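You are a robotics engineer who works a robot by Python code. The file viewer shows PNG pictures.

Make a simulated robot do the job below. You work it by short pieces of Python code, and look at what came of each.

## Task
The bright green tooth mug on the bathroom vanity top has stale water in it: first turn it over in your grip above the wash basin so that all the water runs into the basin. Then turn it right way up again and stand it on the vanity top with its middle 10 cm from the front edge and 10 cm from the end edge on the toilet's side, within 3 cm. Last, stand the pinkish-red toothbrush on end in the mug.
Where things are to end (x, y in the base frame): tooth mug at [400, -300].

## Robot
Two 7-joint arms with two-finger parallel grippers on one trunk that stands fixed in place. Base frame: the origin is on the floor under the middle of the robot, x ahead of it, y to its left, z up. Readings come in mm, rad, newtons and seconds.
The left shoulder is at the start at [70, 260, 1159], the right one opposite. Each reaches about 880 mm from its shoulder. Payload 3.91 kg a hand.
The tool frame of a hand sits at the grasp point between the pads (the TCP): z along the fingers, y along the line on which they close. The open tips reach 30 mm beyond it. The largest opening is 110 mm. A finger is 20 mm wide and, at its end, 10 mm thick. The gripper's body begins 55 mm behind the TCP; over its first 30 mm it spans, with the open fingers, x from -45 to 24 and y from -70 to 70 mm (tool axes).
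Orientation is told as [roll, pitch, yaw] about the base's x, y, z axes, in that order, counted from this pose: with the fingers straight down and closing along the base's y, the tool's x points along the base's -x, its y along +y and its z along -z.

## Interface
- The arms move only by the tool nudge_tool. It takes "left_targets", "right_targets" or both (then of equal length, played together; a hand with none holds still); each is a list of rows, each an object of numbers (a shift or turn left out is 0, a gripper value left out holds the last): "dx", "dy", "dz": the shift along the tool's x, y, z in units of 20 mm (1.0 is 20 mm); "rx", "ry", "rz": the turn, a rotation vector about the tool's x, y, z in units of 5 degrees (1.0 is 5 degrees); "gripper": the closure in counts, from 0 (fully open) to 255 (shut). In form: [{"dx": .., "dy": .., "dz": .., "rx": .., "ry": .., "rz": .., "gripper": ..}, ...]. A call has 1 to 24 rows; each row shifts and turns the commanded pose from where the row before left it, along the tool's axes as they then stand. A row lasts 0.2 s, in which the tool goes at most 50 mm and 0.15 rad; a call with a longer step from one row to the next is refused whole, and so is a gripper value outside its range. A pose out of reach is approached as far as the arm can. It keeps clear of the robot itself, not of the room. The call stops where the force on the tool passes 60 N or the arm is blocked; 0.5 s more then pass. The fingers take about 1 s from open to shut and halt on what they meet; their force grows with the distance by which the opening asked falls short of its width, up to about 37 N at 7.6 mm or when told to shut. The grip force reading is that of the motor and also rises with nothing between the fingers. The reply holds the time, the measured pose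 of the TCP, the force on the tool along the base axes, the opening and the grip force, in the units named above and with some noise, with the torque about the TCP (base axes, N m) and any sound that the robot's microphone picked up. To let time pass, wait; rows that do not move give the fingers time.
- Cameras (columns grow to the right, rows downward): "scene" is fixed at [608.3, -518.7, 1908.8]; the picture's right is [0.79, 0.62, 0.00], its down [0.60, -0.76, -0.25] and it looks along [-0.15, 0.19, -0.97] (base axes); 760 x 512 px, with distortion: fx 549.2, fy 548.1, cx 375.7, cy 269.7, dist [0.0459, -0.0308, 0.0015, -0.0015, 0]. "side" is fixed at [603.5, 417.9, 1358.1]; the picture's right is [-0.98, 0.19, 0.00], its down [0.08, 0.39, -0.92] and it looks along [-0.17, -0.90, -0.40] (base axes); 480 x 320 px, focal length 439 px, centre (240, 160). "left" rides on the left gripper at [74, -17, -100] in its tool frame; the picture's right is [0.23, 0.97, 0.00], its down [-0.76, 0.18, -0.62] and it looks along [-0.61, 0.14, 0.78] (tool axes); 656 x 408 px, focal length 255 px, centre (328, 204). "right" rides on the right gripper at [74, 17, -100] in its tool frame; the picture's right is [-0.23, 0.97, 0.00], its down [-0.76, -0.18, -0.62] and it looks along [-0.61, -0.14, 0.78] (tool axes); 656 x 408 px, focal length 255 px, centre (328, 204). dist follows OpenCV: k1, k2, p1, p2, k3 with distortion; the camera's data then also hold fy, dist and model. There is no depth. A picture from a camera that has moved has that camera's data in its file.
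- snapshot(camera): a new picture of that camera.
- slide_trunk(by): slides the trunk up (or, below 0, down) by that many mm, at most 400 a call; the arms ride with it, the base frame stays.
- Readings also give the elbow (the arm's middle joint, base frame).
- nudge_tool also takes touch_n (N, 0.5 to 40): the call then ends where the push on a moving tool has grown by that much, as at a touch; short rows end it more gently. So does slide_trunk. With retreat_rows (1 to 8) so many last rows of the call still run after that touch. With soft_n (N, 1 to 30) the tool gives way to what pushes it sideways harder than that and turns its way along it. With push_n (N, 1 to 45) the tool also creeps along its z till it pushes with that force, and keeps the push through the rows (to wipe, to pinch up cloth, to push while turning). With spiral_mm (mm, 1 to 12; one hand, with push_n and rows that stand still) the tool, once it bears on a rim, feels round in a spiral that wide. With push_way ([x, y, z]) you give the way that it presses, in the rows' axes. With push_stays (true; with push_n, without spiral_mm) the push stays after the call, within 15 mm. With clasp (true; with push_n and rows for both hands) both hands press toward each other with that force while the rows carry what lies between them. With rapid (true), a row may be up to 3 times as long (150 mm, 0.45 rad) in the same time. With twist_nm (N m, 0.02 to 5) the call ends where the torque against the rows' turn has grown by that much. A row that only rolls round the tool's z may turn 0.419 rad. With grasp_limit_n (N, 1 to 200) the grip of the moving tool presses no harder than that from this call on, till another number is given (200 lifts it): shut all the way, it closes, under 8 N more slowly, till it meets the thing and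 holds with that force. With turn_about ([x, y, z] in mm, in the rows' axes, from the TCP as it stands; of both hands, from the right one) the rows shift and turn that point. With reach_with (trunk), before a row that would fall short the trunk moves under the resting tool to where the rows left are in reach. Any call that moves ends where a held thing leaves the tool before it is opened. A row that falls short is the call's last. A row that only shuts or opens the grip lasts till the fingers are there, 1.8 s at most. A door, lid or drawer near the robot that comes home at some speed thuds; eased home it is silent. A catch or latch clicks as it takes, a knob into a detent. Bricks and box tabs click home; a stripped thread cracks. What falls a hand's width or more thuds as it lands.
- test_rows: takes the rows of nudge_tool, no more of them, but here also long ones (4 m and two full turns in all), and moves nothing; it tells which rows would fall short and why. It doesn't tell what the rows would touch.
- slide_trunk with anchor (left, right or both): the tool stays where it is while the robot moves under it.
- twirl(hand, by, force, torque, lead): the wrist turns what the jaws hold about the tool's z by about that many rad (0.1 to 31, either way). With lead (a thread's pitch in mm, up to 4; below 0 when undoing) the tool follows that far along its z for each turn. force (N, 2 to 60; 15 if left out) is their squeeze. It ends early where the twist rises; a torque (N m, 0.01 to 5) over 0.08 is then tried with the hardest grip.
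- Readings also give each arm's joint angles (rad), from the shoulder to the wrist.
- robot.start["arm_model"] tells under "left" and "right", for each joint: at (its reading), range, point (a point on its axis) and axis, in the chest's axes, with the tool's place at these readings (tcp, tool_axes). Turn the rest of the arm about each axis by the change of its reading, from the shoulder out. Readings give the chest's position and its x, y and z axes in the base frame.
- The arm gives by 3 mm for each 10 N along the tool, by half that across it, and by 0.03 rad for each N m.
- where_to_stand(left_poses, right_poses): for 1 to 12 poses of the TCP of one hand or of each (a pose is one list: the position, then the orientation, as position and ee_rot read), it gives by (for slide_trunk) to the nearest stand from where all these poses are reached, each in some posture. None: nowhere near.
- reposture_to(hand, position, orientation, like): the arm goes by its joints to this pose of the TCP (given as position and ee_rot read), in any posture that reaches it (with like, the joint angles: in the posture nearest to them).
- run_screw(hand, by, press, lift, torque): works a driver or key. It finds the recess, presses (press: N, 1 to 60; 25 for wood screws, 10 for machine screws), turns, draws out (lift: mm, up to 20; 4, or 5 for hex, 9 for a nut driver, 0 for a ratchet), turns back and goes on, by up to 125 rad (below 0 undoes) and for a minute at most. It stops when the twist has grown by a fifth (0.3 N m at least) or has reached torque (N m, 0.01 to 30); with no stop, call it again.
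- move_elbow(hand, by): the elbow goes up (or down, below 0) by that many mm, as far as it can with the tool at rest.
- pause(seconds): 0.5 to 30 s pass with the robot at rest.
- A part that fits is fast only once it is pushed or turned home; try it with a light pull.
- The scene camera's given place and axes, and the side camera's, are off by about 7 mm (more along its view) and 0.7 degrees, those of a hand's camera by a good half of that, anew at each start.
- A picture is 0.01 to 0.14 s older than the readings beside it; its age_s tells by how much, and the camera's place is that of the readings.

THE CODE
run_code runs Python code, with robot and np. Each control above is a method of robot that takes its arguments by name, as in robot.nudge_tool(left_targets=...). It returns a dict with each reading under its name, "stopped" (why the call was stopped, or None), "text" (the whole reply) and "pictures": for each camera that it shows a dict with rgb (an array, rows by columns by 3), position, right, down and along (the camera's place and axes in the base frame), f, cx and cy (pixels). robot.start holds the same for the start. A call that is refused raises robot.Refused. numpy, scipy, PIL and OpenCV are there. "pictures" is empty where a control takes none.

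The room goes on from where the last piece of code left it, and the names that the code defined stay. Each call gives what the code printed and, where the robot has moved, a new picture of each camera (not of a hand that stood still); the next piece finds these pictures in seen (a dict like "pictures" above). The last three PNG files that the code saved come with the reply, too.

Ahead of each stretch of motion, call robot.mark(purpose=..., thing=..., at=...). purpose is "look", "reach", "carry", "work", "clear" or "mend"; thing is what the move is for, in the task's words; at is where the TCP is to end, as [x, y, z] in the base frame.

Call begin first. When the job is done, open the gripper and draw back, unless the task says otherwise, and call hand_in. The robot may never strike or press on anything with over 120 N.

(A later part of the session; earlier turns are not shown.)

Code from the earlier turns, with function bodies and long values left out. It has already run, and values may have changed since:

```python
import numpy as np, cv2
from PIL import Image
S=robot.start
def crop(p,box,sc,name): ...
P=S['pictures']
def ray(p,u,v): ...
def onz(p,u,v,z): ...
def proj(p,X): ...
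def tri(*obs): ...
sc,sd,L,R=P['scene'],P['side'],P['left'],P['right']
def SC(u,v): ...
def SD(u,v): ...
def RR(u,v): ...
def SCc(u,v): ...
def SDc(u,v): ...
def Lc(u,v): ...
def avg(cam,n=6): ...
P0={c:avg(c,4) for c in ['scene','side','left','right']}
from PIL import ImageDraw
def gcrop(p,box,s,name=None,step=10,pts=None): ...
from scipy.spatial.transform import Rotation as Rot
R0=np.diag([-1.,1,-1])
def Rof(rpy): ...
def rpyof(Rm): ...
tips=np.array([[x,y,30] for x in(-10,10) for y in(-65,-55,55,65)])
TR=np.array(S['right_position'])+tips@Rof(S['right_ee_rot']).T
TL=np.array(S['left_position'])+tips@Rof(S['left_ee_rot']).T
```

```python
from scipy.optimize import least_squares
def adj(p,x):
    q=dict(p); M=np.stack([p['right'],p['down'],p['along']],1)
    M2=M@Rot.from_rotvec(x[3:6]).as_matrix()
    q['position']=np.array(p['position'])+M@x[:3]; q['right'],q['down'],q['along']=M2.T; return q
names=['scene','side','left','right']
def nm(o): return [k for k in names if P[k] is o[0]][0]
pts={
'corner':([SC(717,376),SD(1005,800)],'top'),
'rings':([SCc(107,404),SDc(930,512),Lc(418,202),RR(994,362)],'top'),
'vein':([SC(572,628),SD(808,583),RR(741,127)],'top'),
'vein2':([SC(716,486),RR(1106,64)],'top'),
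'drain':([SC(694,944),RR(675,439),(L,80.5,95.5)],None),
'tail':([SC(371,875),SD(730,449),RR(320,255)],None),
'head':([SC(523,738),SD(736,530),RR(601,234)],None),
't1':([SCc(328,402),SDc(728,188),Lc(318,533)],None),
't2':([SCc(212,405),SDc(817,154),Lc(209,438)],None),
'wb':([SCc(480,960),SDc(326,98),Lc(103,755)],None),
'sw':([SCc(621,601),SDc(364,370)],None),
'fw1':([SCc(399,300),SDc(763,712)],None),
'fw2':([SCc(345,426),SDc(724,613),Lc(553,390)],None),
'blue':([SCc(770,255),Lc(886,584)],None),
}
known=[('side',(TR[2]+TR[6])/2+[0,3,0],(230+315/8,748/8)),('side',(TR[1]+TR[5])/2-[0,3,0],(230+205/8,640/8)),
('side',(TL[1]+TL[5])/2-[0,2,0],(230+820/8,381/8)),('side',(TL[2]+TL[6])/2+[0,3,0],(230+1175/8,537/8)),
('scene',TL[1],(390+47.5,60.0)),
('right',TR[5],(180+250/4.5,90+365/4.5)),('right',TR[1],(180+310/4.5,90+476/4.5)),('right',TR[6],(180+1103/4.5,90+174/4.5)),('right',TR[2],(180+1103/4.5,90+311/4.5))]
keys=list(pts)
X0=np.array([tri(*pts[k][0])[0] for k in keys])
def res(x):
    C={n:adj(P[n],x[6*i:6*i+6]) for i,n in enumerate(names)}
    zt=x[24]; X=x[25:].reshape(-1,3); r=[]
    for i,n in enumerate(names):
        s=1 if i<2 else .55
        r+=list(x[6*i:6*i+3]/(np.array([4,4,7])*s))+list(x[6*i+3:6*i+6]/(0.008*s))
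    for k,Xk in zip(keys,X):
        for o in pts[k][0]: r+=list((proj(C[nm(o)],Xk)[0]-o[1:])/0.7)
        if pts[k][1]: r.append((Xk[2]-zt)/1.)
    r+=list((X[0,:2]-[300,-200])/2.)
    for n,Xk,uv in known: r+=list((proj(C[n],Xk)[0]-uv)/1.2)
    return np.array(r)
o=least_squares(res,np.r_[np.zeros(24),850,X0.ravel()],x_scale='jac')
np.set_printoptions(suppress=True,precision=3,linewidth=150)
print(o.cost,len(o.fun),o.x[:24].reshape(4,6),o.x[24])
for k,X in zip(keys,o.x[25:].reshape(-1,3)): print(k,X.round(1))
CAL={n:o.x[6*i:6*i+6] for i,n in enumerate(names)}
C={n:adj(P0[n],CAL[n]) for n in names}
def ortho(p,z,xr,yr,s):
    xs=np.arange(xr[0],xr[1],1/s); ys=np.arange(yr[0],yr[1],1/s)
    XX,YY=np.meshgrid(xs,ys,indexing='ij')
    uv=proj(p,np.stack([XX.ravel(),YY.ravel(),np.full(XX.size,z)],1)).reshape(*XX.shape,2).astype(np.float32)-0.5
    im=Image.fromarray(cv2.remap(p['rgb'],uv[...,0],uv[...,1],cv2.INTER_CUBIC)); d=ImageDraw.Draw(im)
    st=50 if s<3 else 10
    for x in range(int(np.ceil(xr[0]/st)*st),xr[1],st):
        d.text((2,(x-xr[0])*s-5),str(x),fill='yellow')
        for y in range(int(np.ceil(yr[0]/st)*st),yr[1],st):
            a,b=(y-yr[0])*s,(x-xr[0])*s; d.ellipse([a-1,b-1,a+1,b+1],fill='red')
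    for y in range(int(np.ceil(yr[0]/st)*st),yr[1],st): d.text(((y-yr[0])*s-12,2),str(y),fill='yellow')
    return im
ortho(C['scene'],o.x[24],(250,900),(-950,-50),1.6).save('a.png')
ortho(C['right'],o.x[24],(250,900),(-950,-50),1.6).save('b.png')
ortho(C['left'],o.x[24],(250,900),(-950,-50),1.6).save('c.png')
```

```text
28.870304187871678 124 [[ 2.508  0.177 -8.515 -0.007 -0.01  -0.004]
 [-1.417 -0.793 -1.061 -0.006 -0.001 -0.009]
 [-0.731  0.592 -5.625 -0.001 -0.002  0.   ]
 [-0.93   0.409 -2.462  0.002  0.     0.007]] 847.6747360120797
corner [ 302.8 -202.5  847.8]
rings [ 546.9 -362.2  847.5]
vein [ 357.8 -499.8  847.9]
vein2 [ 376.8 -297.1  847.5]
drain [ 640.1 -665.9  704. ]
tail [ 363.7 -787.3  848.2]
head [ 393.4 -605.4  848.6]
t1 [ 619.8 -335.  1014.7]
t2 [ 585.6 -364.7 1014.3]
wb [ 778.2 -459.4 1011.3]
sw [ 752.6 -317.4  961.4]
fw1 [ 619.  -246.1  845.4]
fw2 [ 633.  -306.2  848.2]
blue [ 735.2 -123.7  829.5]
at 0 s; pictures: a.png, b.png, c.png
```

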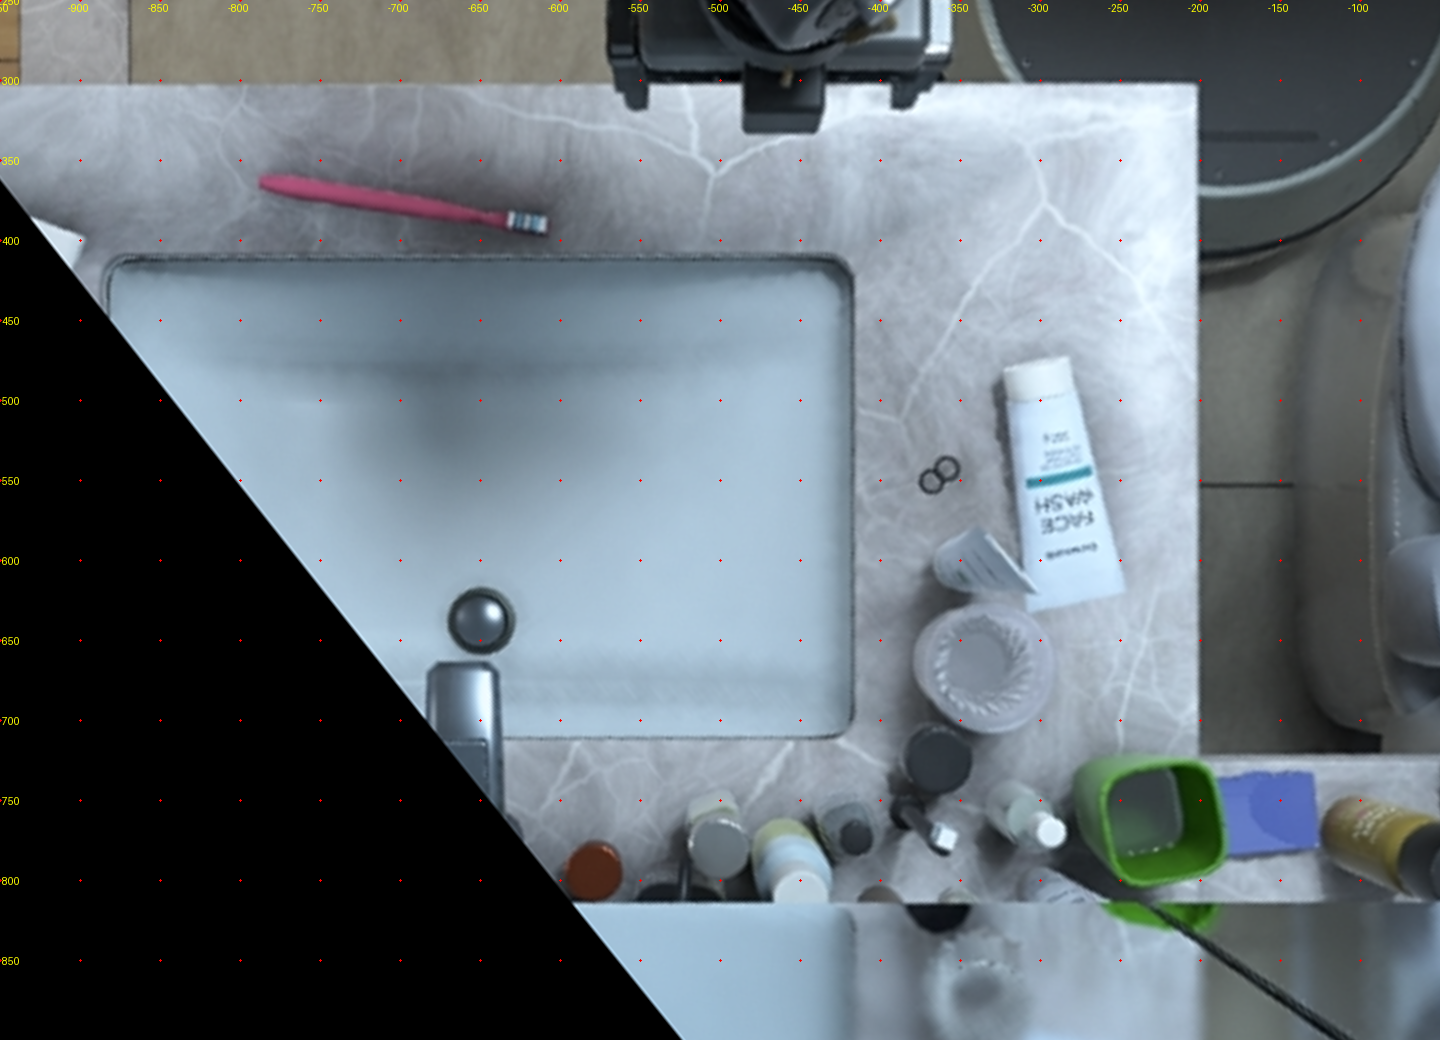

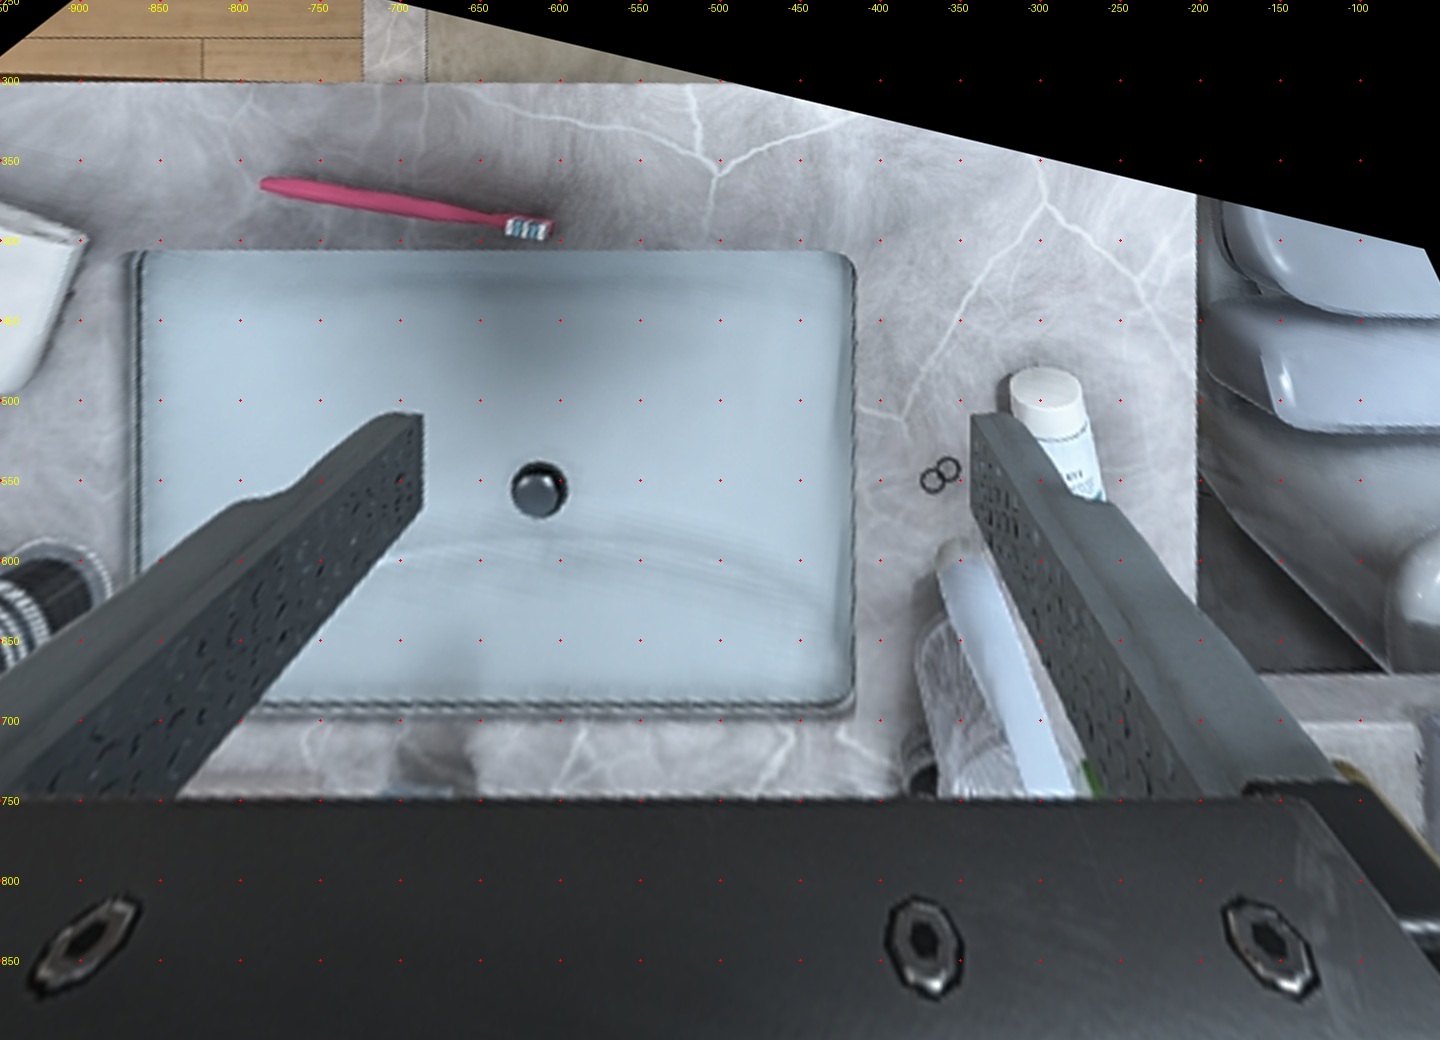

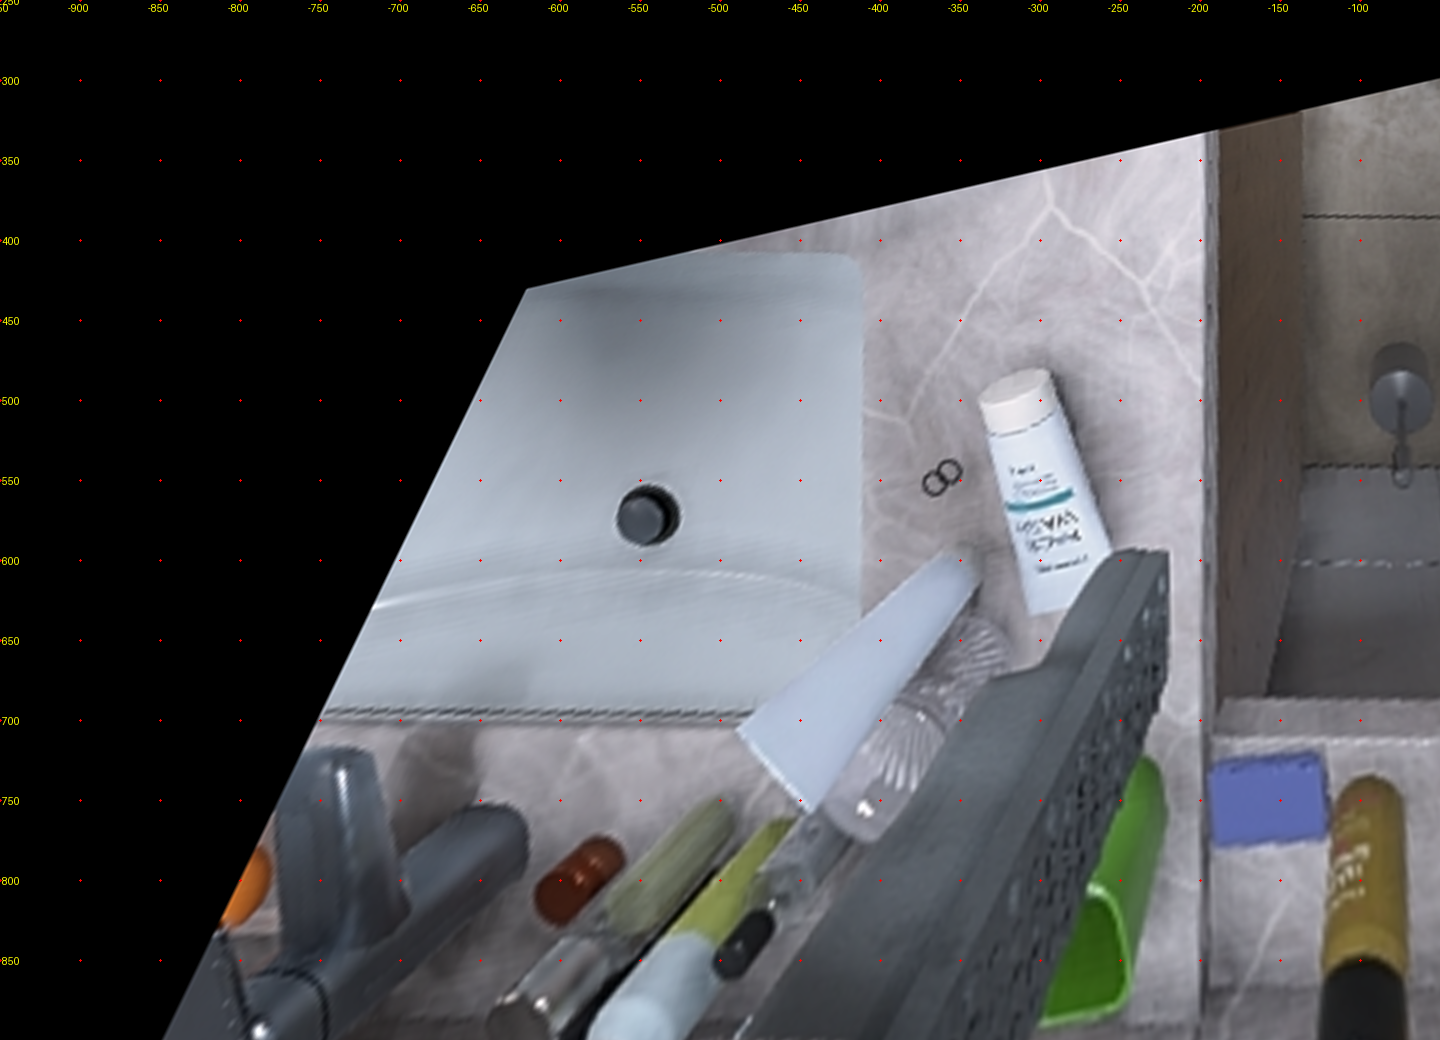

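```python
def cv(o): return (C[nm(o)],)+o[1:]
print('mug top',tri(cv(SCc(702,466)),cv(SDc(353,513))))
print('swab top',tri(cv(SCc(372,522)),cv(SDc(628,368))))
print('gold',tri(cv(SCc(1020,168)),cv(SDc(155,705))))
print('ebrush',tri(cv(SCc(540,731)),cv(SDc(380,190))))
print('faucet tip',tri(cv(SC(712,975)),cv(SD(420,440))))
# mirror lower edge: plane through scene cam and line x=814,z=847.7
o1=C['scene']['position']; n=np.cross([0,1,0],np.array([814,0,847.7])-o1*[1,0,1])
for uv in [(97,546),(215,340),(300,175),(50,550)]:
    o2,d=ray(C['side'],uv[0]/3,uv[1]/3); t=((o1-o2)@n)/(d@n); print(uv,o2+t*d)
a=ortho(C['scene'],944,(690,810),(-350,-190),5); b=ortho(C['side'],944,(690,810),(-350,-190),5); c=ortho(C['left'],944,(690,810),(-350,-190),5); d=ortho(C['side'],848,(690,810),(-350,-190),5)
W=Image.new('RGB',(1600,1200)); W.paste(a,(0,0));W.paste(b,(800,0));W.paste(c,(0,600));W.paste(d,(800,600));W.save('a.png')
gcrop(P0['side'],(0,0,160,320),4,'b.png',step=20)
gcrop(P0['scene'],(150,110,330,340),5,'c.png',step=20)
```

```text
mug top (array([ 750. , -250.7,  943. ]), [0.2, 0.2])
swab top (array([ 662.4, -347.8,  936.4]), [0.0, 0.0])
gold (array([773. , -92.5, 988.1]), [0.0, 0.0])
ebrush (array([ 750. , -382.2, 1003.4]), [0.0, 0.0])
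faucet tip (array([ 660.9, -647.4,  934.7]), [1.1, 1.1])
(97, 546) [ 763.379  -99.595 1115.236]
(215, 340) [ 765.185 -405.52  1105.69 ]
(300, 175) [ 764.774 -925.652 1107.862]
(50, 550) [ 757.08   -28.438 1148.526]
at 0 s; pictures: a.png, b.png, c.png
```

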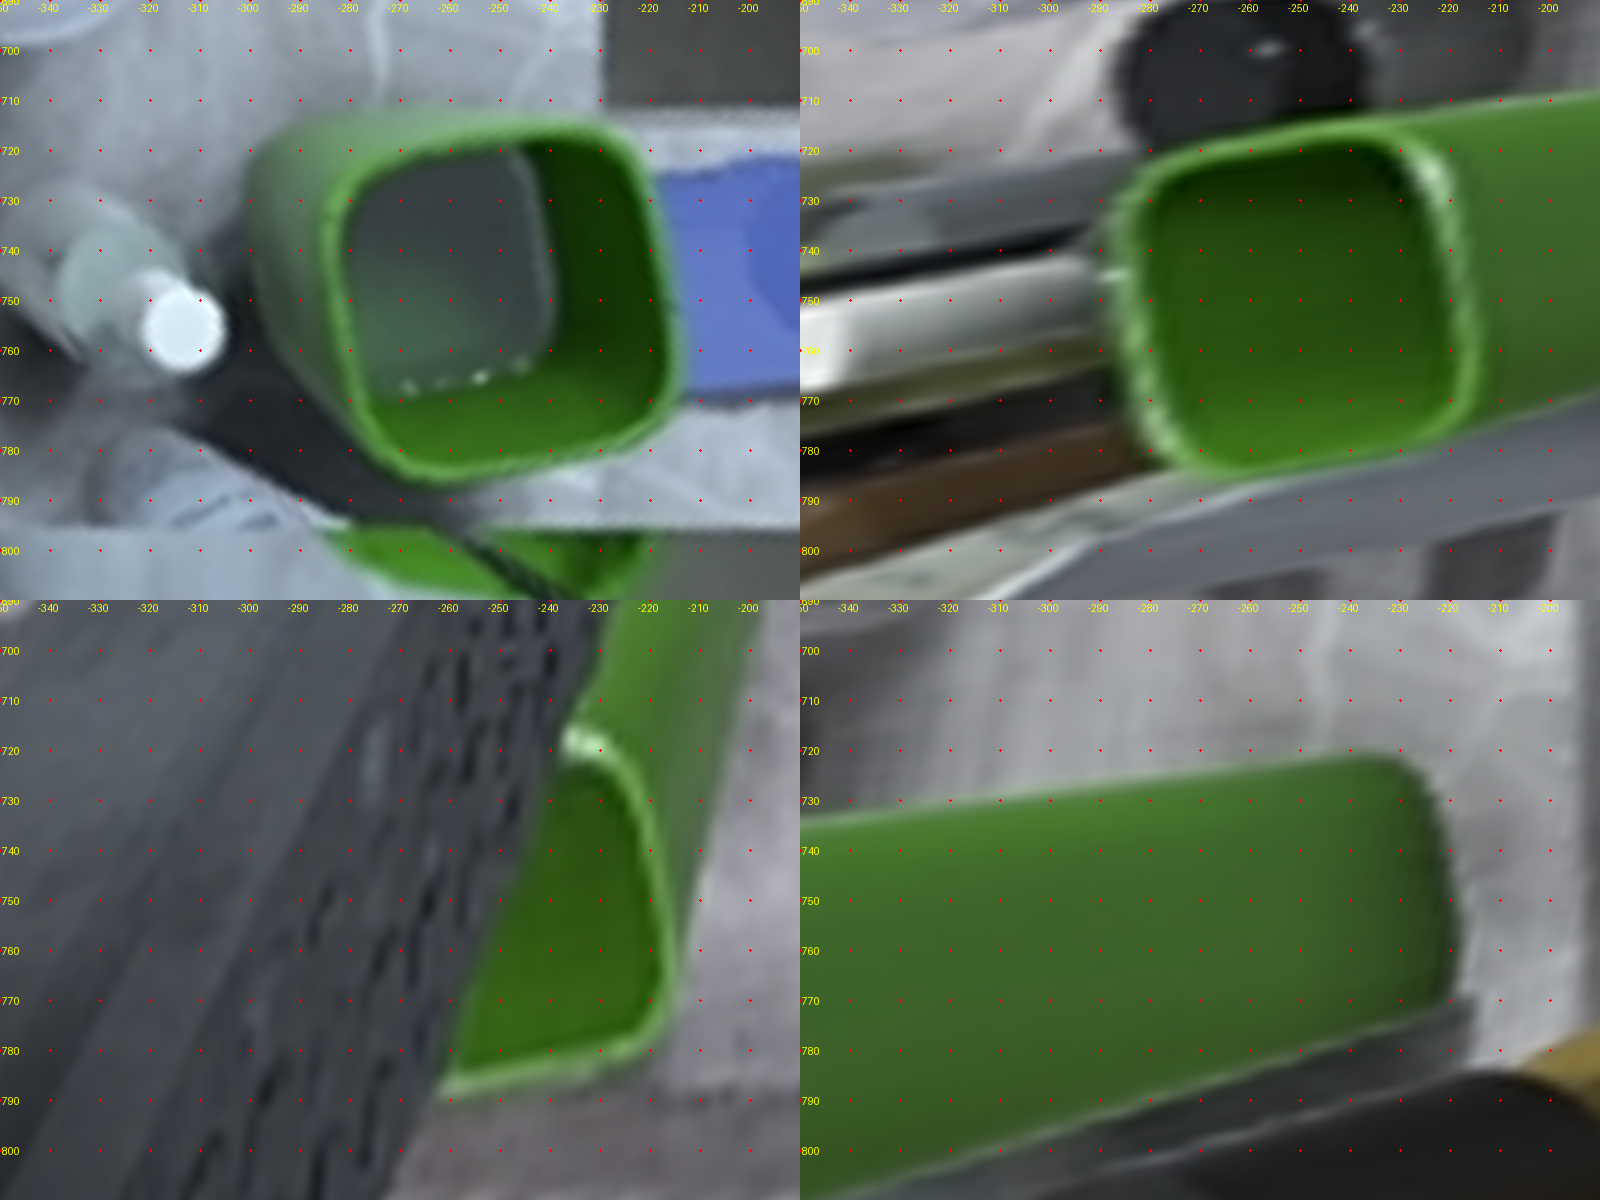

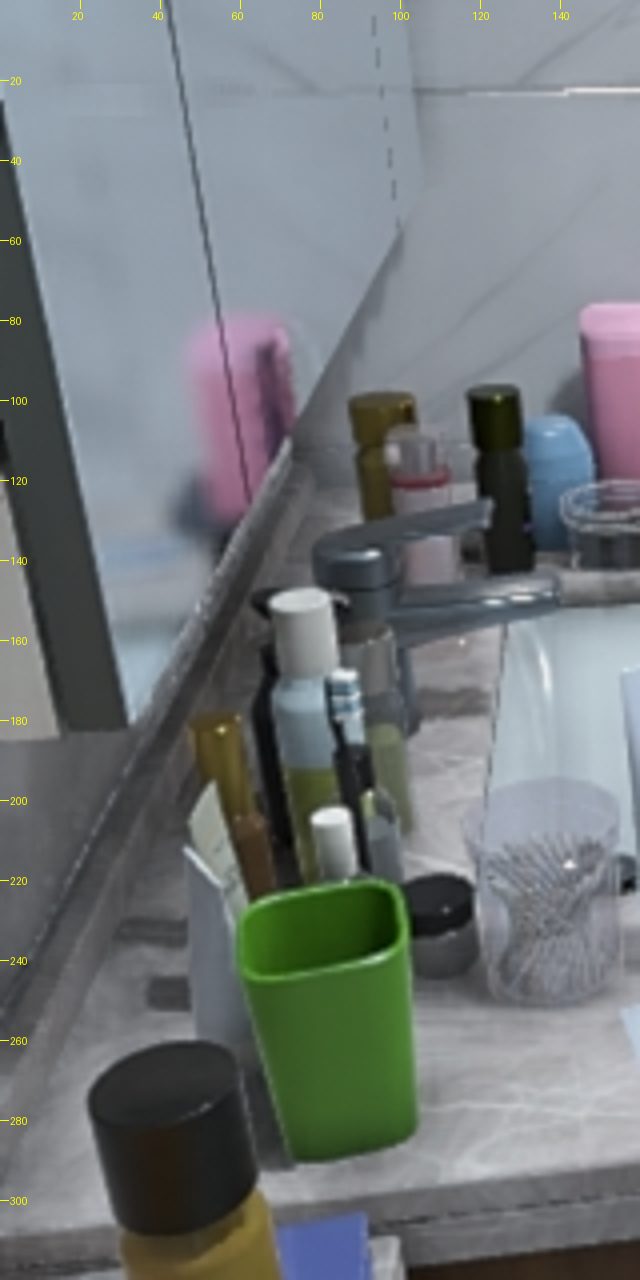

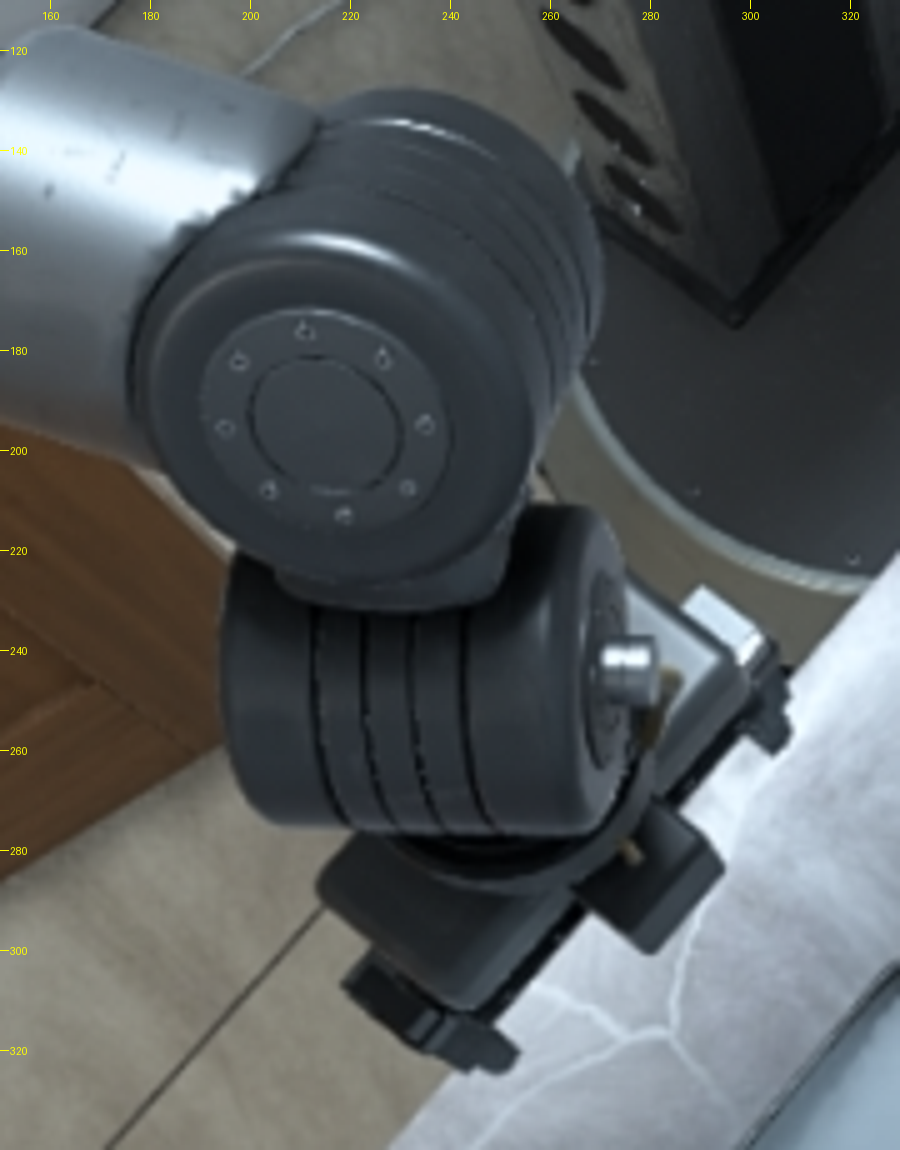

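```python
from scipy.spatial.transform import Slerp
D=np.deg2rad
def Rh(yaw,q,r=0):
    # heading yaw, tool z q degrees under the level, roll r about tool z (0: camera below)
    return Rot.from_euler('z',D(yaw)).as_matrix()@Rot.from_euler('y',D(q-90)).as_matrix()@R0@Rot.from_euler('z',D(r)).as_matrix()
def rows_of(p0,Ra,poses,grips=None):
    rows=[];p=np.array(p0,float);Rm=Ra
    for i,(p1,R1) in enumerate(poses):
        d=Rm.T@(np.array(p1)-p)/20; w=Rot.from_matrix(Rm.T@R1).as_rotvec()/D(5)
        row=dict(zip(['dx','dy','dz','rx','ry','rz'],map(float,np.r_[d,w])))
        if grips is not None and grips[i] is not None: row['gripper']=float(grips[i])
        rows.append(row);p=np.array(p1,float);Rm=R1
    return rows
last=S
def cur(): return np.array(last['right_position'],float),Rof(last['right_ee_rot'])
AM=S['arm_model']['right']
def fk(q,chest=np.array([0,0,1159.5])):
    T=np.eye(3);t=np.zeros(3);pts=[];ax=[]
    for i in range(7):
        a=np.array(AM['axis'][i]);a=a/np.linalg.norm(a);c=np.array(AM['point'][i])
        pts.append(T@c+t+chest);ax.append(T@a)
        Ri=Rot.from_rotvec(a*(q[i]-AM['at'][i])).as_matrix()
        t=T@(c-Ri@c)+t;T=T@Ri
    return T@np.array(AM['tcp'])+t+chest,T@np.array(AM['tool_axes']).T,np.array(pts),np.array(ax)
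RG=np.array(AM['range'])
def ik(q,p,Rm,n=30):
    q=np.array(q,float)
    for _ in range(n):
        x,Rx,pt,ax=fk(q)
        e=np.r_[(p-x)/300,Rot.from_matrix(Rm@Rx.T).as_rotvec()]
        if np.linalg.norm(e)<1e-4: break
        J=np.vstack([np.cross(ax,x-pt).T/300,ax.T])
        m=np.minimum(q-RG[:,0],RG[:,1]-q); W=np.diag(np.clip(m/0.4,0.02,1))
        q=np.clip(q+W@J.T@np.linalg.solve(J@W@J.T+1e-4*np.eye(6),e),RG[:,0],RG[:,1])
    return q,np.linalg.norm(e)
def simulate(q,p0,Ra,poses):
    for p1,R1 in poses:
        sl=Slerp([0,1],Rot.from_matrix([Ra,R1]))
        for s in np.linspace(0,1,9)[1:]: q,e=ik(q,p0+(np.array(p1)-p0)*s,sl(s).as_matrix())
        p0,Ra=np.array(p1,float),R1; pt=fk(q)[2]
        print(p0.round(),q.round(2),round(e,3),'elb',pt[3].round(),'w5',pt[4].round())
    return q
for sg in (1,-1):
    W=[([690,-262,1085],Rh(10,45)),([745,-251,985],Rh(10,40)),([754,-249,923],Rh(10,40)),([700,-260,1110],Rh(10,40)),([590,-480,1100],Rh(-15,40)),([550,-620,940],Rh(-30,40)),
    ([550,-620,925],Rh(-30,38,60*sg)),([550,-620,925],Rh(-30,28,120*sg)),([550,-620,965],Rh(-30,0,165*sg)),([550,-620,1040],Rh(-30,-32,180*sg)),
    ([550,-620,1020],Rh(-30,5,90*sg)),([520,-560,1000],Rh(-10,40,0)),([400,-300,980],Rh(40,40)),([400,-300,923],Rh(40,40))]
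    print(robot.test_rows(right_targets=rows_of(*cur(),W))['text'])
    simulate(S['right_joint angles'],*cur(),W)
```

```text
right hand would fall short: row 2, 3, 4, 7, 8, 9, 10, 11, 13, 14 (row 2: joint 1, 2 at its end (1 is at the shoulder); short by 30.0 mm and 0.017 rad; another posture of the arm reaches the last pose; with reach_with the robot looks for a place from which the rows are in reach)
[ 690. -262. 1085.] [-0.92  2.55  0.86  1.72 -0.7  -0.15  2.51] 0.0 elb [ 343. -450. 1343.] w5 [ 512. -300. 1280.]
[ 745. -251.  985.] [-1.15  2.57  0.84  1.55 -0.46 -0.31  2.39] 0.135 elb [ 380. -447. 1275.] w5 [ 556. -322. 1185.]
[ 754. -249.  923.] [-1.15  2.57  0.7   1.5  -0.29 -0.35  2.42] 0.371 elb [ 379. -449. 1272.] w5 [ 560. -351. 1160.]
[ 700. -260. 1110.] [-1.01  2.48  1.1   1.7  -0.82 -0.25  2.42] 0.0 elb [ 346. -470. 1314.] w5 [ 511. -306. 1291.]
[ 590. -480. 1100.] [-0.8   2.03  0.98  1.97 -1.1  -0.42  2.57] 0.0 elb [ 220. -587. 1281.] w5 [ 409. -449. 1288.]
[ 550. -620.  940.] [-1.02  1.79  0.76  1.83 -0.69 -0.64  2.33] 0.0 elb [ 168. -625. 1193.] w5 [ 384. -563. 1127.]
[ 550. -620.  925.] [-1.15  1.75  0.91  1.83 -0.61 -0.71  3.  ] 0.31 elb [ 162. -628. 1180.] w5 [ 380. -564. 1121.]
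[ 550. -620.  925.] [-1.15  1.72  1.04  1.93 -0.47 -1.02  3.  ] 1.261 elb [ 153. -630. 1179.] w5 [ 370. -548. 1150.]
[ 550. -620.  965.] [-1.15  1.94  0.22  1.94  1.47 -1.16  3.  ] 1.12 elb [ 213. -610. 1190.] w5 [ 328. -540.  998.]
[ 550. -620. 1040.] [ 1.83  0.41  2.57  1.73  0.51 -2.01 -0.07] 0.033 elb [ 406. -426. 1221.] w5 [ 401. -541. 1017.]
[ 550. -620. 1020.] [ 1.89  0.1   2.4   1.98 -0.4  -1.39 -0.5 ] 0.0 elb [ 433. -317. 1257.] w5 [ 410. -462. 1074.]
[ 520. -560. 1000.] [ 1.15 -0.06  1.45  2.03 -0.81 -1.99 -0.61] 0.0 elb [ 418. -269. 1008.] w5 [ 371. -493. 1057.]
[ 400. -300.  980.] [ 0.35  0.73 -0.3   2.51  1.47 -2.01 -1.16] 0.617 elb [ 196. -506.  900.] w5 [ 309. -358. 1041.]
[ 400. -300.  923.] [ 0.18  0.53 -0.18  2.51  1.47 -2.01 -1.41] 0.442 elb [ 158. -448.  842.] w5 [ 291. -337.  999.]
right hand would fall short: row 2, 3, 4, 9, 10, 11, 13, 14 (row 2: joint 1, 2 at its end (1 is at the shoulder); short by 30.0 mm and 0.017 rad; another posture of the arm reaches the last pose; with reach_with the robot looks for a place from which the rows are in reach)
[ 690. -262. 1085.] [-0.92  2.55  0.86  1.72 -0.7  -0.15  2.51] 0.0 elb [ 343. -450. 1343.] w5 [ 512. -300. 1280.]
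[ 745. -251.  985.] [-1.15  2.57  0.84  1.55 -0.46 -0.31  2.39] 0.135 elb [ 380. -447. 1275.] w5 [ 556. -322. 1185.]
[ 754. -249.  923.] [-1.15  2.57  0.7   1.5  -0.29 -0.35  2.42] 0.371 elb [ 379. -449. 1272.] w5 [ 560. -351. 1160.]
[ 700. -260. 1110.] [-1.01  2.48  1.1   1.7  -0.82 -0.25  2.42] 0.0 elb [ 346. -470. 1314.] w5 [ 511. -306. 1291.]
[ 590. -480. 1100.] [-0.8   2.03  0.98  1.97 -1.1  -0.42  2.57] 0.0 elb [ 220. -587. 1281.] w5 [ 409. -449. 1288.]
[ 550. -620.  940.] [-1.02  1.79  0.76  1.83 -0.69 -0.64  2.33] 0.0 elb [ 168. -625. 1193.] w5 [ 384. -563. 1127.]
[ 550. -620.  925.] [-1.    1.8   0.63  1.83 -0.55 -0.68  1.27] 0.0 elb [ 172. -624. 1195.] w5 [ 379. -563. 1105.]
[ 550. -620.  925.] [-0.97  1.8   0.42  1.88 -0.16 -0.85  0.04] 0.0 elb [ 167. -626. 1192.] w5 [ 354. -563. 1066.]
[ 550. -620.  965.] [-1.15  2.11 -0.    1.8   1.47 -1.09 -1.49] 0.261 elb [ 260. -585. 1210.] w5 [ 343. -566.  992.]
[ 550. -620. 1040.] [-1.15  1.98  0.57  1.69  1.47 -0.71 -2.46] 0.784 elb [ 233. -600. 1204.] w5 [ 420. -553. 1071.]
[ 550. -620. 1020.] [-0.82  2.05 -0.19  1.96  0.94 -1.07  0.13] 0.0 elb [ 215. -598. 1254.] w5 [ 321. -565. 1048.]
[ 520. -560. 1000.] [-0.19  1.72  0.1   2.04 -0.7  -0.43  2.11] 0.0 elb [ 111. -634. 1211.] w5 [ 329. -555. 1180.]
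[ 400. -300.  980.] [ 0.94  1.49 -0.92  2.51 -0.78 -0.29  1.82] 0.131 elb [ 124. -635. 1143.] w5 [ 275. -456. 1154.]
[ 400. -300.  923.] [ 1.43  1.49 -1.79  2.51 -0.44 -0.41  1.52] 0.001 elb [ 129. -635. 1144.] w5 [ 266. -453. 1090.]
at 0 s; pictures: scene, side
```

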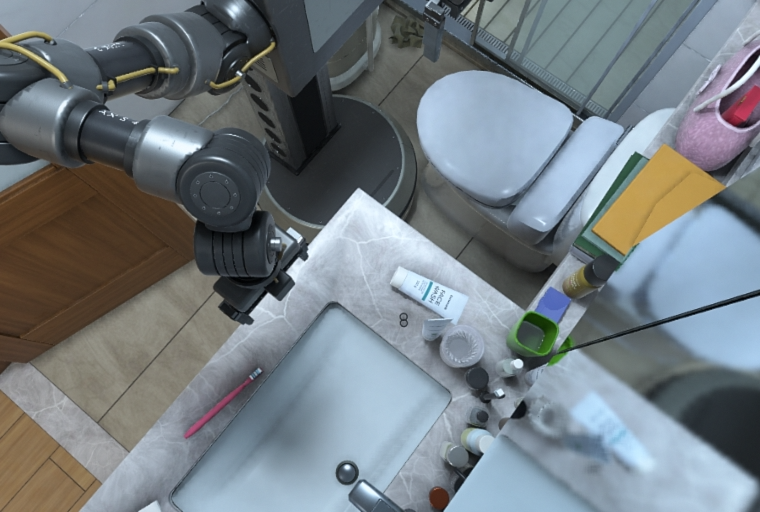

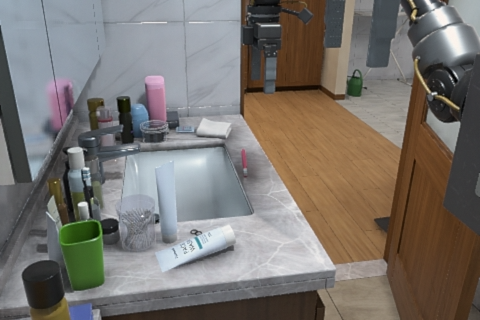

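```python
AX=np.array(AM['axis']);AX/=np.linalg.norm(AX,axis=1)[:,None];PT=np.array(AM['point']);AT=np.array(AM['at'])
KK=[np.array([[0,-a[2],a[1]],[a[2],0,-a[0]],[-a[1],a[0],0]]) for a in AX]
def fkb(Q,cz=1159.5):
    n=len(Q);T=np.tile(np.eye(3),(n,1,1));t=np.zeros((n,3));t[:,2]=cz;pts=[];ax=[]
    for i in range(7):
        pts.append(T@PT[i]+t);ax.append(T@AX[i]);th=(Q[:,i]-AT[i])[:,None,None]
        Ri=np.eye(3)+np.sin(th)*KK[i]+(1-np.cos(th))*KK[i]@KK[i]
        t=np.einsum('nij,nj->ni',T,PT[i]-Ri@PT[i])+t;T=T@Ri
    return T@np.array(AM['tcp'])+t,T@np.array(AM['tool_axes']).T,np.stack(pts,1),np.stack(ax,1)
rng=np.random.default_rng(0)
def allik(p,Rm,cz=1159.5,n=300,mg=0.04,Q=None):
    if Q is None: Q=rng.uniform(RG[:,0],RG[:,1],(n,7))
    for it in range(60):
        x,Rx,pt,ax=fkb(Q,cz)
        e=np.c_[(np.array(p)-x)/300,Rot.from_matrix(Rm@Rx.transpose(0,2,1)).as_rotvec()]
        J=np.concatenate([np.cross(ax,x[:,None]-pt)/300,ax],2).transpose(0,2,1)
        dq=(J.transpose(0,2,1)@np.linalg.solve(J@J.transpose(0,2,1)+1e-3*np.eye(6),e[...,None]))[...,0]
        dq/=np.maximum(1,np.abs(dq).max(1)/0.5)[:,None]
        Q=np.clip(Q+dq,RG[:,0]+mg,RG[:,1]-mg)
    ok=np.linalg.norm(e,axis=1)<3e-3
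    return Q[ok],pt[ok]
def summ(p,Rm,cz):
    Q,pt=allik(p,Rm,cz);out=''
    for nme,m in (('A',Q[:,1]>1.57),('B',Q[:,1]<=1.57)):
        if m.any():
            mar=np.minimum(Q-RG[:,0],RG[:,1]-Q).min(1)[m];b=mar.argmax()
            out+=f" | {nme} elbz {pt[m,3,2].min():.0f}..{pt[m,3,2].max():.0f} best {mar[b]:.2f} {Q[m][b].round(1)} e{pt[m][b,3].round()}"
    return out
KP={'grasp':([754,-249,923],Rh(10,40)),'lift':([700,-260,1110],Rh(10,40)),'pour':([550,-620,925],Rh(-30,28,-120)),'p0':([550,-620,965],Rh(-30,0,-165)),'inv':([550,-620,1040],Rh(-30,-32,-180)),
'place0':([400,-300,923],Rh(0,40)),'place40':([400,-300,923],Rh(40,40)),'place70':([400,-300,923],Rh(70,40))}
for cz in (1059.5,1159.5,1259.5):
    print(cz)
    for k,(p,Rm) in KP.items(): print(' ',k,summ(p,Rm,cz))
```

```text
1059.5
  grasp  | B elbz 844..1226 best 0.70 [ 1.8  0.6 -1.9  1.5 -0.7 -0.3  2.2] e[ 390. -452. 1128.]
  lift  | A elbz 1203..1257 best 0.07 [-1.   2.5  1.4  1.5 -1.1 -0.2  2.3] e[ 346. -462. 1223.] | B elbz 1165..1338 best 0.53 [ 2.3  0.6 -2.   1.6 -0.9 -0.   2.4] e[ 324. -451. 1266.]
  pour  | A elbz 1075..1289 best 0.56 [-0.6  1.8  0.4  2.  -0.6 -0.8  0.2] e[ 139. -629. 1116.] | B elbz 785..1291 best 0.58 [ 0.8  1.4 -0.7  1.9 -0.9 -0.8  0. ] e[ 133. -633. 1031.]
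  p0  | A elbz 1060..1217 best 0.44 [-0.7  1.9 -0.1  2.   0.9 -1.  -1.4] e[ 170. -619. 1129.] | B elbz 740..1217 best 0.51 [ 1.6  1.5 -2.   2.   0.7 -1.  -1.6] e[ 122. -636. 1046.]
  inv  | B elbz 740..1221 best 0.48 [ 0.2  1.1 -0.4  1.8  1.  -0.4 -2.5] e[ 136. -595.  894.]
  place0 
  place40 
  place70  | A elbz 1080..1316 best 0.17 [-0.3  2.1 -0.1  2.3 -0.   0.3  1.4] e[ 157. -582. 1241.] | B elbz 938..1324 best 0.17 [ 2.4  1.4 -2.4  2.3 -0.7  0.3  1.4] e[ 132. -633. 1097.]
1159.5
  grasp  | B elbz 898..1257 best 0.83 [ 1.5  0.6 -1.7  1.4 -0.6 -0.5  2. ] e[ 393. -458. 1139.]
  lift  | A elbz 1289..1339 best 0.09 [-1.   2.5  1.1  1.7 -0.8 -0.3  2.4] e[ 346. -471. 1312.] | B elbz 970..1383 best 0.60 [ 2.1  0.7 -2.   1.7 -0.9 -0.3  2.4] e[ 349. -474. 1303.]
  pour  | A elbz 1174..1310 best 0.33 [-0.8  2.1 -0.   1.9  0.  -0.8  0.3] e[ 221. -594. 1258.] | B elbz 835..1299 best 0.65 [ 0.3  0.5  0.6  1.9 -0.7 -1.1 -1.3] e[ 176. -449.  848.]
  p0  | B elbz 809..1248 best 0.65 [ 0.1  1.2 -0.5  1.9  0.8 -0.7 -2. ] e[ 107. -607. 1010.]
  inv  | B elbz 817..1012 best 0.48 [ 0.1  0.9 -0.3  1.7  1.  -0.1 -2.5] e[ 126. -553.  925.]
  place0 
  place40 
  place70  | A elbz 1176..1332 best 0.24 [-0.8  1.8  0.4  2.3 -0.3  0.2  1.2] e[ 167. -624. 1208.] | B elbz 968..1321 best 0.24 [ 0.2  1.1 -0.1  2.3 -1.2  0.2  1.1] e[ 138. -603. 1012.]
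1259.5
  grasp  | B elbz 968..1277 best 1.00 [ 1.2  0.6 -1.5  1.3 -0.5 -0.5  1.7] e[ 380. -447. 1144.]
  lift  | A elbz 1384..1390 best 0.04 [-1.1  2.5  0.9  1.7 -0.6 -0.4  2.4] e[ 365. -463. 1384.] | B elbz 1010..1424 best 0.65 [ 1.8  0.7 -1.8  1.7 -0.8 -0.5  2.3] e[ 366. -491. 1315.]
  pour  | B elbz 909..1284 best 0.80 [ 0.1  0.4  0.5  1.7 -0.3 -0.9 -1.6] e[ 134. -421.  922.]
  p0  | B elbz 897..1173 best 0.83 [-0.   0.8 -0.2  1.7  0.6 -0.4 -2.2] e[  88. -533.  996.]
  inv  | B elbz 907..1040 best 0.50 [ 0.1  0.7 -0.3  1.4  1.   0.1 -2.5] e[ 130. -503.  974.]
  place0 
  place40  | B elbz 952..1235 best 0.18 [ 0.8  1.4 -1.6  2.3 -0.1 -0.4  1.1] e[ 142. -626. 1190.]
  place70  | B elbz 1007..1290 best 0.41 [ 0.1  1.1 -0.3  2.1 -1.   0.1  0.8] e[ 118. -595. 1088.]
at 0 s; pictures: none, as the robot has not moved
```

```python
print('door',onz(C['scene'],30,361,0),onz(C['scene'],194,261,0),onz(C['side'],1160/3,822/3,0),onz(C['side'],1208/3,958/3,0),onz(C['side'],1153/3,776/3,0))
KP.update({'brush':([385,-660,865],Rh(-99,50)),'brush60':([385,-660,865],Rh(-99,65)),'bmug':([400,-300,990],Rh(81,40,180)),'bmug60':([400,-300,990],Rh(60,30,180)),
'brushU':([385,-660,865],Rh(-99,50,180)),'bmugU':([400,-300,990],Rh(70,40,0)),'inv45':([550,-620,1060],Rh(-30,-40,-180))})
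for cz in (1259.5,1309.5,1359.5):
    print(cz)
    for k,(p,Rm) in KP.items(): print(' ',k,summ(p,Rm,cz))
```

```text
door [ -420.602 -1143.35      0.   ] [-228.027 -539.202    0.   ] [ -421.348 -1137.114     0.   ] [-343.127 -848.91     0.   ] [ -468.775 -1252.023     0.   ]
1259.5
  grasp  | B elbz 968..1277 best 1.00 [ 1.2  0.6 -1.5  1.3 -0.5 -0.5  1.7] e[ 380. -447. 1147.]
  lift  | A elbz 1384..1390 best 0.04 [-1.1  2.5  0.8  1.7 -0.5 -0.4  2.4] e[ 365. -460. 1390.] | B elbz 1010..1424 best 0.68 [ 1.8  0.7 -1.9  1.7 -0.8 -0.5  2.3] e[ 366. -489. 1325.]
  pour  | B elbz 909..1284 best 0.80 [ 0.1  0.4  0.5  1.7 -0.3 -0.9 -1.6] e[ 132. -424.  923.]
  p0  | B elbz 896..1174 best 0.81 [-0.1  0.8 -0.2  1.7  0.6 -0.4 -2.2] e[  86. -527.  990.]
  inv  | B elbz 907..1040 best 0.52 [ 0.1  0.7 -0.2  1.4  0.9  0.2 -2.5] e[ 128. -498.  969.]
  place0 
  place40  | B elbz 952..1235 best 0.18 [ 0.8  1.4 -1.5  2.3 -0.1 -0.4  1.1] e[ 141. -626. 1189.]
  place70  | B elbz 1007..1290 best 0.42 [ 0.1  1.1 -0.2  2.1 -1.   0.1  0.8] e[ 117. -590. 1077.]
  brush  | B elbz 945..1263 best 0.39 [ 1.4 -0.   2.1  1.7  0.4 -0.2 -1.4] e[ 439. -283. 1175.]
  brush60  | B elbz 934..1304 best 0.54 [ 1.5  0.1  2.   1.6  0.7 -0.1 -1.6] e[ 437. -340. 1206.]
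  bmug  | A elbz 1294..1401 best 0.25 [-0.9  2.1  0.1  2.1  0.1  0.4 -2.1] e[ 252. -577. 1363.] | B elbz 1071..1380 best 0.39 [ 0.4  1.2 -0.5  2.1 -1.1  0.3 -2.2] e[ 155. -611. 1143.]
  bmug60  | A elbz 1268..1354 best 0.18 [-1.   2.1 -0.1  2.3  0.5  0.1 -2.1] e[ 231. -596. 1332.] | B elbz 987..1254 best 0.25 [-0.1  1.   0.2  2.3 -1.1  0.1 -2.1] e[  74. -577. 1051.]
  brushU  | B elbz 945..1263 best 0.41 [ 1.4  0.   2.1  1.7  0.4 -0.1  1.7] e[ 441. -289. 1186.]
  bmugU  | A elbz 1282..1398 best 0.28 [-0.9  2.1  0.   2.2  0.2  0.2  1.1] e[ 233. -589. 1355.] | B elbz 1046..1379 best 0.29 [ 0.2  1.1 -0.1  2.2 -1.2  0.1  1. ] e[ 129. -597. 1096.]
  inv45  | B elbz 912..1023 best 0.53 [ 0.1  0.6 -0.2  1.4  0.9  0.3 -2.5] e[ 145. -483.  962.]
1309.5
  grasp  | B elbz 1011..1283 best 0.95 [ 1.1  0.6 -1.5  1.2 -0.3 -0.5  1.6] e[ 378. -432. 1171.]
  lift  | B elbz 1039..1440 best 0.74 [ 1.6  0.7 -1.8  1.7 -0.7 -0.5  2.2] e[ 369. -493. 1327.]
  pour  | B elbz 953..1271 best 0.92 [ 0.8  1.3 -1.6  1.6  0.3 -0.8 -0.3] e[ 178. -610. 1210.]
  p0  | B elbz 944..1186 best 0.81 [-0.   0.7 -0.2  1.5  0.6 -0.3 -2.2] e[  91. -504. 1020.]
  inv  | B elbz 956..1057 best 0.55 [ 0.1  0.6 -0.2  1.3  0.9  0.3 -2.4] e[ 137. -465.  997.]
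  place0  | A elbz 1017..1018 best 0.04 [ 2.9  2.4  2.5  2.4  0.6 -1.1  0.3] e[  30. -499. 1017.] | B elbz 937..1238 best 0.15 [-0.4  0.4 -0.2  2.4  0.  -1.1  0.4] e[ -26. -417.  977.]
  place40  | B elbz 971..1256 best 0.31 [-0.2  0.7  0.2  2.2 -1.1 -0.4  0.9] e[  31. -498. 1016.]
  place70  | B elbz 1032..1283 best 0.53 [ 0.1  1.1 -0.3  2.  -0.9  0.1  0.7] e[ 114. -583. 1115.]
  brush  | B elbz 987..1272 best 0.41 [ 1.3  0.   2.2  1.6  0.3 -0.1 -1.3] e[ 431. -295. 1197.]
  brush60  | B elbz 983..1297 best 0.53 [ 1.3  0.1  2.   1.5  0.7 -0.2 -1.4] e[ 426. -337. 1203.]
  bmug  | A elbz 1383..1393 best 0.04 [-1.1  2.2  0.   2.1  0.3  0.3 -2.1] e[ 293. -558. 1385.] | B elbz 1093..1367 best 0.47 [ 0.4  1.2 -0.6  2.  -1.   0.3 -2.4] e[ 154. -608. 1182.]
  bmug60  | B elbz 1014..1291 best 0.36 [-0.2  0.9  0.1  2.2 -1.   0.1 -2.3] e[  62. -560. 1077.]
  brushU  | B elbz 987..1272 best 0.41 [ 1.3  0.   2.1  1.6  0.3 -0.1  1.9] e[ 429. -290. 1189.]
  bmugU  | A elbz 1377..1382 best 0.05 [-1.1  2.2 -0.   2.1  0.4  0.1  1.1] e[ 284. -565. 1382.] | B elbz 1067..1362 best 0.38 [ 0.1  1.1 -0.2  2.1 -1.1  0.1  0.9] e[ 119. -591. 1130.]
  inv45  | B elbz 961..1040 best 0.56 [ 0.2  0.5 -0.1  1.2  0.9  0.5 -2.4] e[ 158. -451.  994.]
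1359.5
  grasp  | B elbz 1059..1286 best 0.89 [ 1.1  0.5 -1.5  1.1 -0.2 -0.4  1.5] e[ 373. -411. 1189.]
  lift  | B elbz 1070..1453 best 0.83 [ 1.5  0.7 -1.7  1.7 -0.6 -0.6  2.1] e[ 368. -494. 1337.]
  pour  | B elbz 1001..1283 best 1.06 [ 0.6  1.2 -1.4  1.5  0.4 -0.7 -0.4] e[ 178. -593. 1213.]
  p0  | B elbz 995..1199 best 0.82 [ 0.   0.7 -0.3  1.3  0.7 -0.1 -2.1] e[ 103. -486. 1056.]
  inv  | B elbz 1007..1074 best 0.58 [ 0.2  0.5 -0.1  1.   0.9  0.5 -2.4] e[ 158. -435. 1034.]
  place0  | A elbz 1062..1069 best 0.06 [ 2.9  2.4  2.5  2.2  0.6 -0.9  0.4] e[  26. -496. 1066.] | B elbz 996..1237 best 0.31 [ 0.4  0.9 -1.7  2.2  1.2 -1.   0.6] e[ 165. -546. 1128.]
  place40  | B elbz 1001..1273 best 0.46 [-0.3  0.6  0.2  2.1 -1.  -0.4  0.7] e[  15. -469. 1047.]
  place70  | B elbz 1059..1302 best 0.66 [ 0.1  1.  -0.5  1.9 -0.8  0.1  0.6] e[ 120. -578. 1159.]
  brush  | B elbz 1021..1283 best 0.49 [ 0.1  0.6 -0.2  1.4  0.8 -1.5  1. ] e[ 123. -479. 1054.]
  brush60  | B elbz 1030..1309 best 0.53 [ 1.2  0.1  2.   1.4  0.7 -0.2 -1.3] e[ 409. -337. 1207.]
  bmug  | B elbz 1117..1348 best 0.56 [ 0.7  1.2 -1.1  2.  -0.7  0.3 -2.4] e[ 172. -609. 1251.]
  bmug60  | B elbz 1045..1318 best 0.48 [-0.2  0.9 -0.   2.  -0.8  0.1 -2.4] e[  58. -565. 1134.]
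  brushU  | B elbz 1025..1283 best 0.50 [ 0.1  0.8  0.   1.4 -0.9 -1.5 -0.6] e[ 129. -520. 1089.]
  bmugU  | B elbz 1090..1342 best 0.49 [ 0.1  1.1 -0.3  2.  -1.   0.1  0.7] e[ 114. -586. 1170.]
  inv45  | B elbz 1014..1063 best 0.60 [ 0.2  0.4 -0.   0.9  0.9  0.7 -2.4] e[ 182. -418. 1033.]
at 0 s; pictures: none, as the robot has not moved
```

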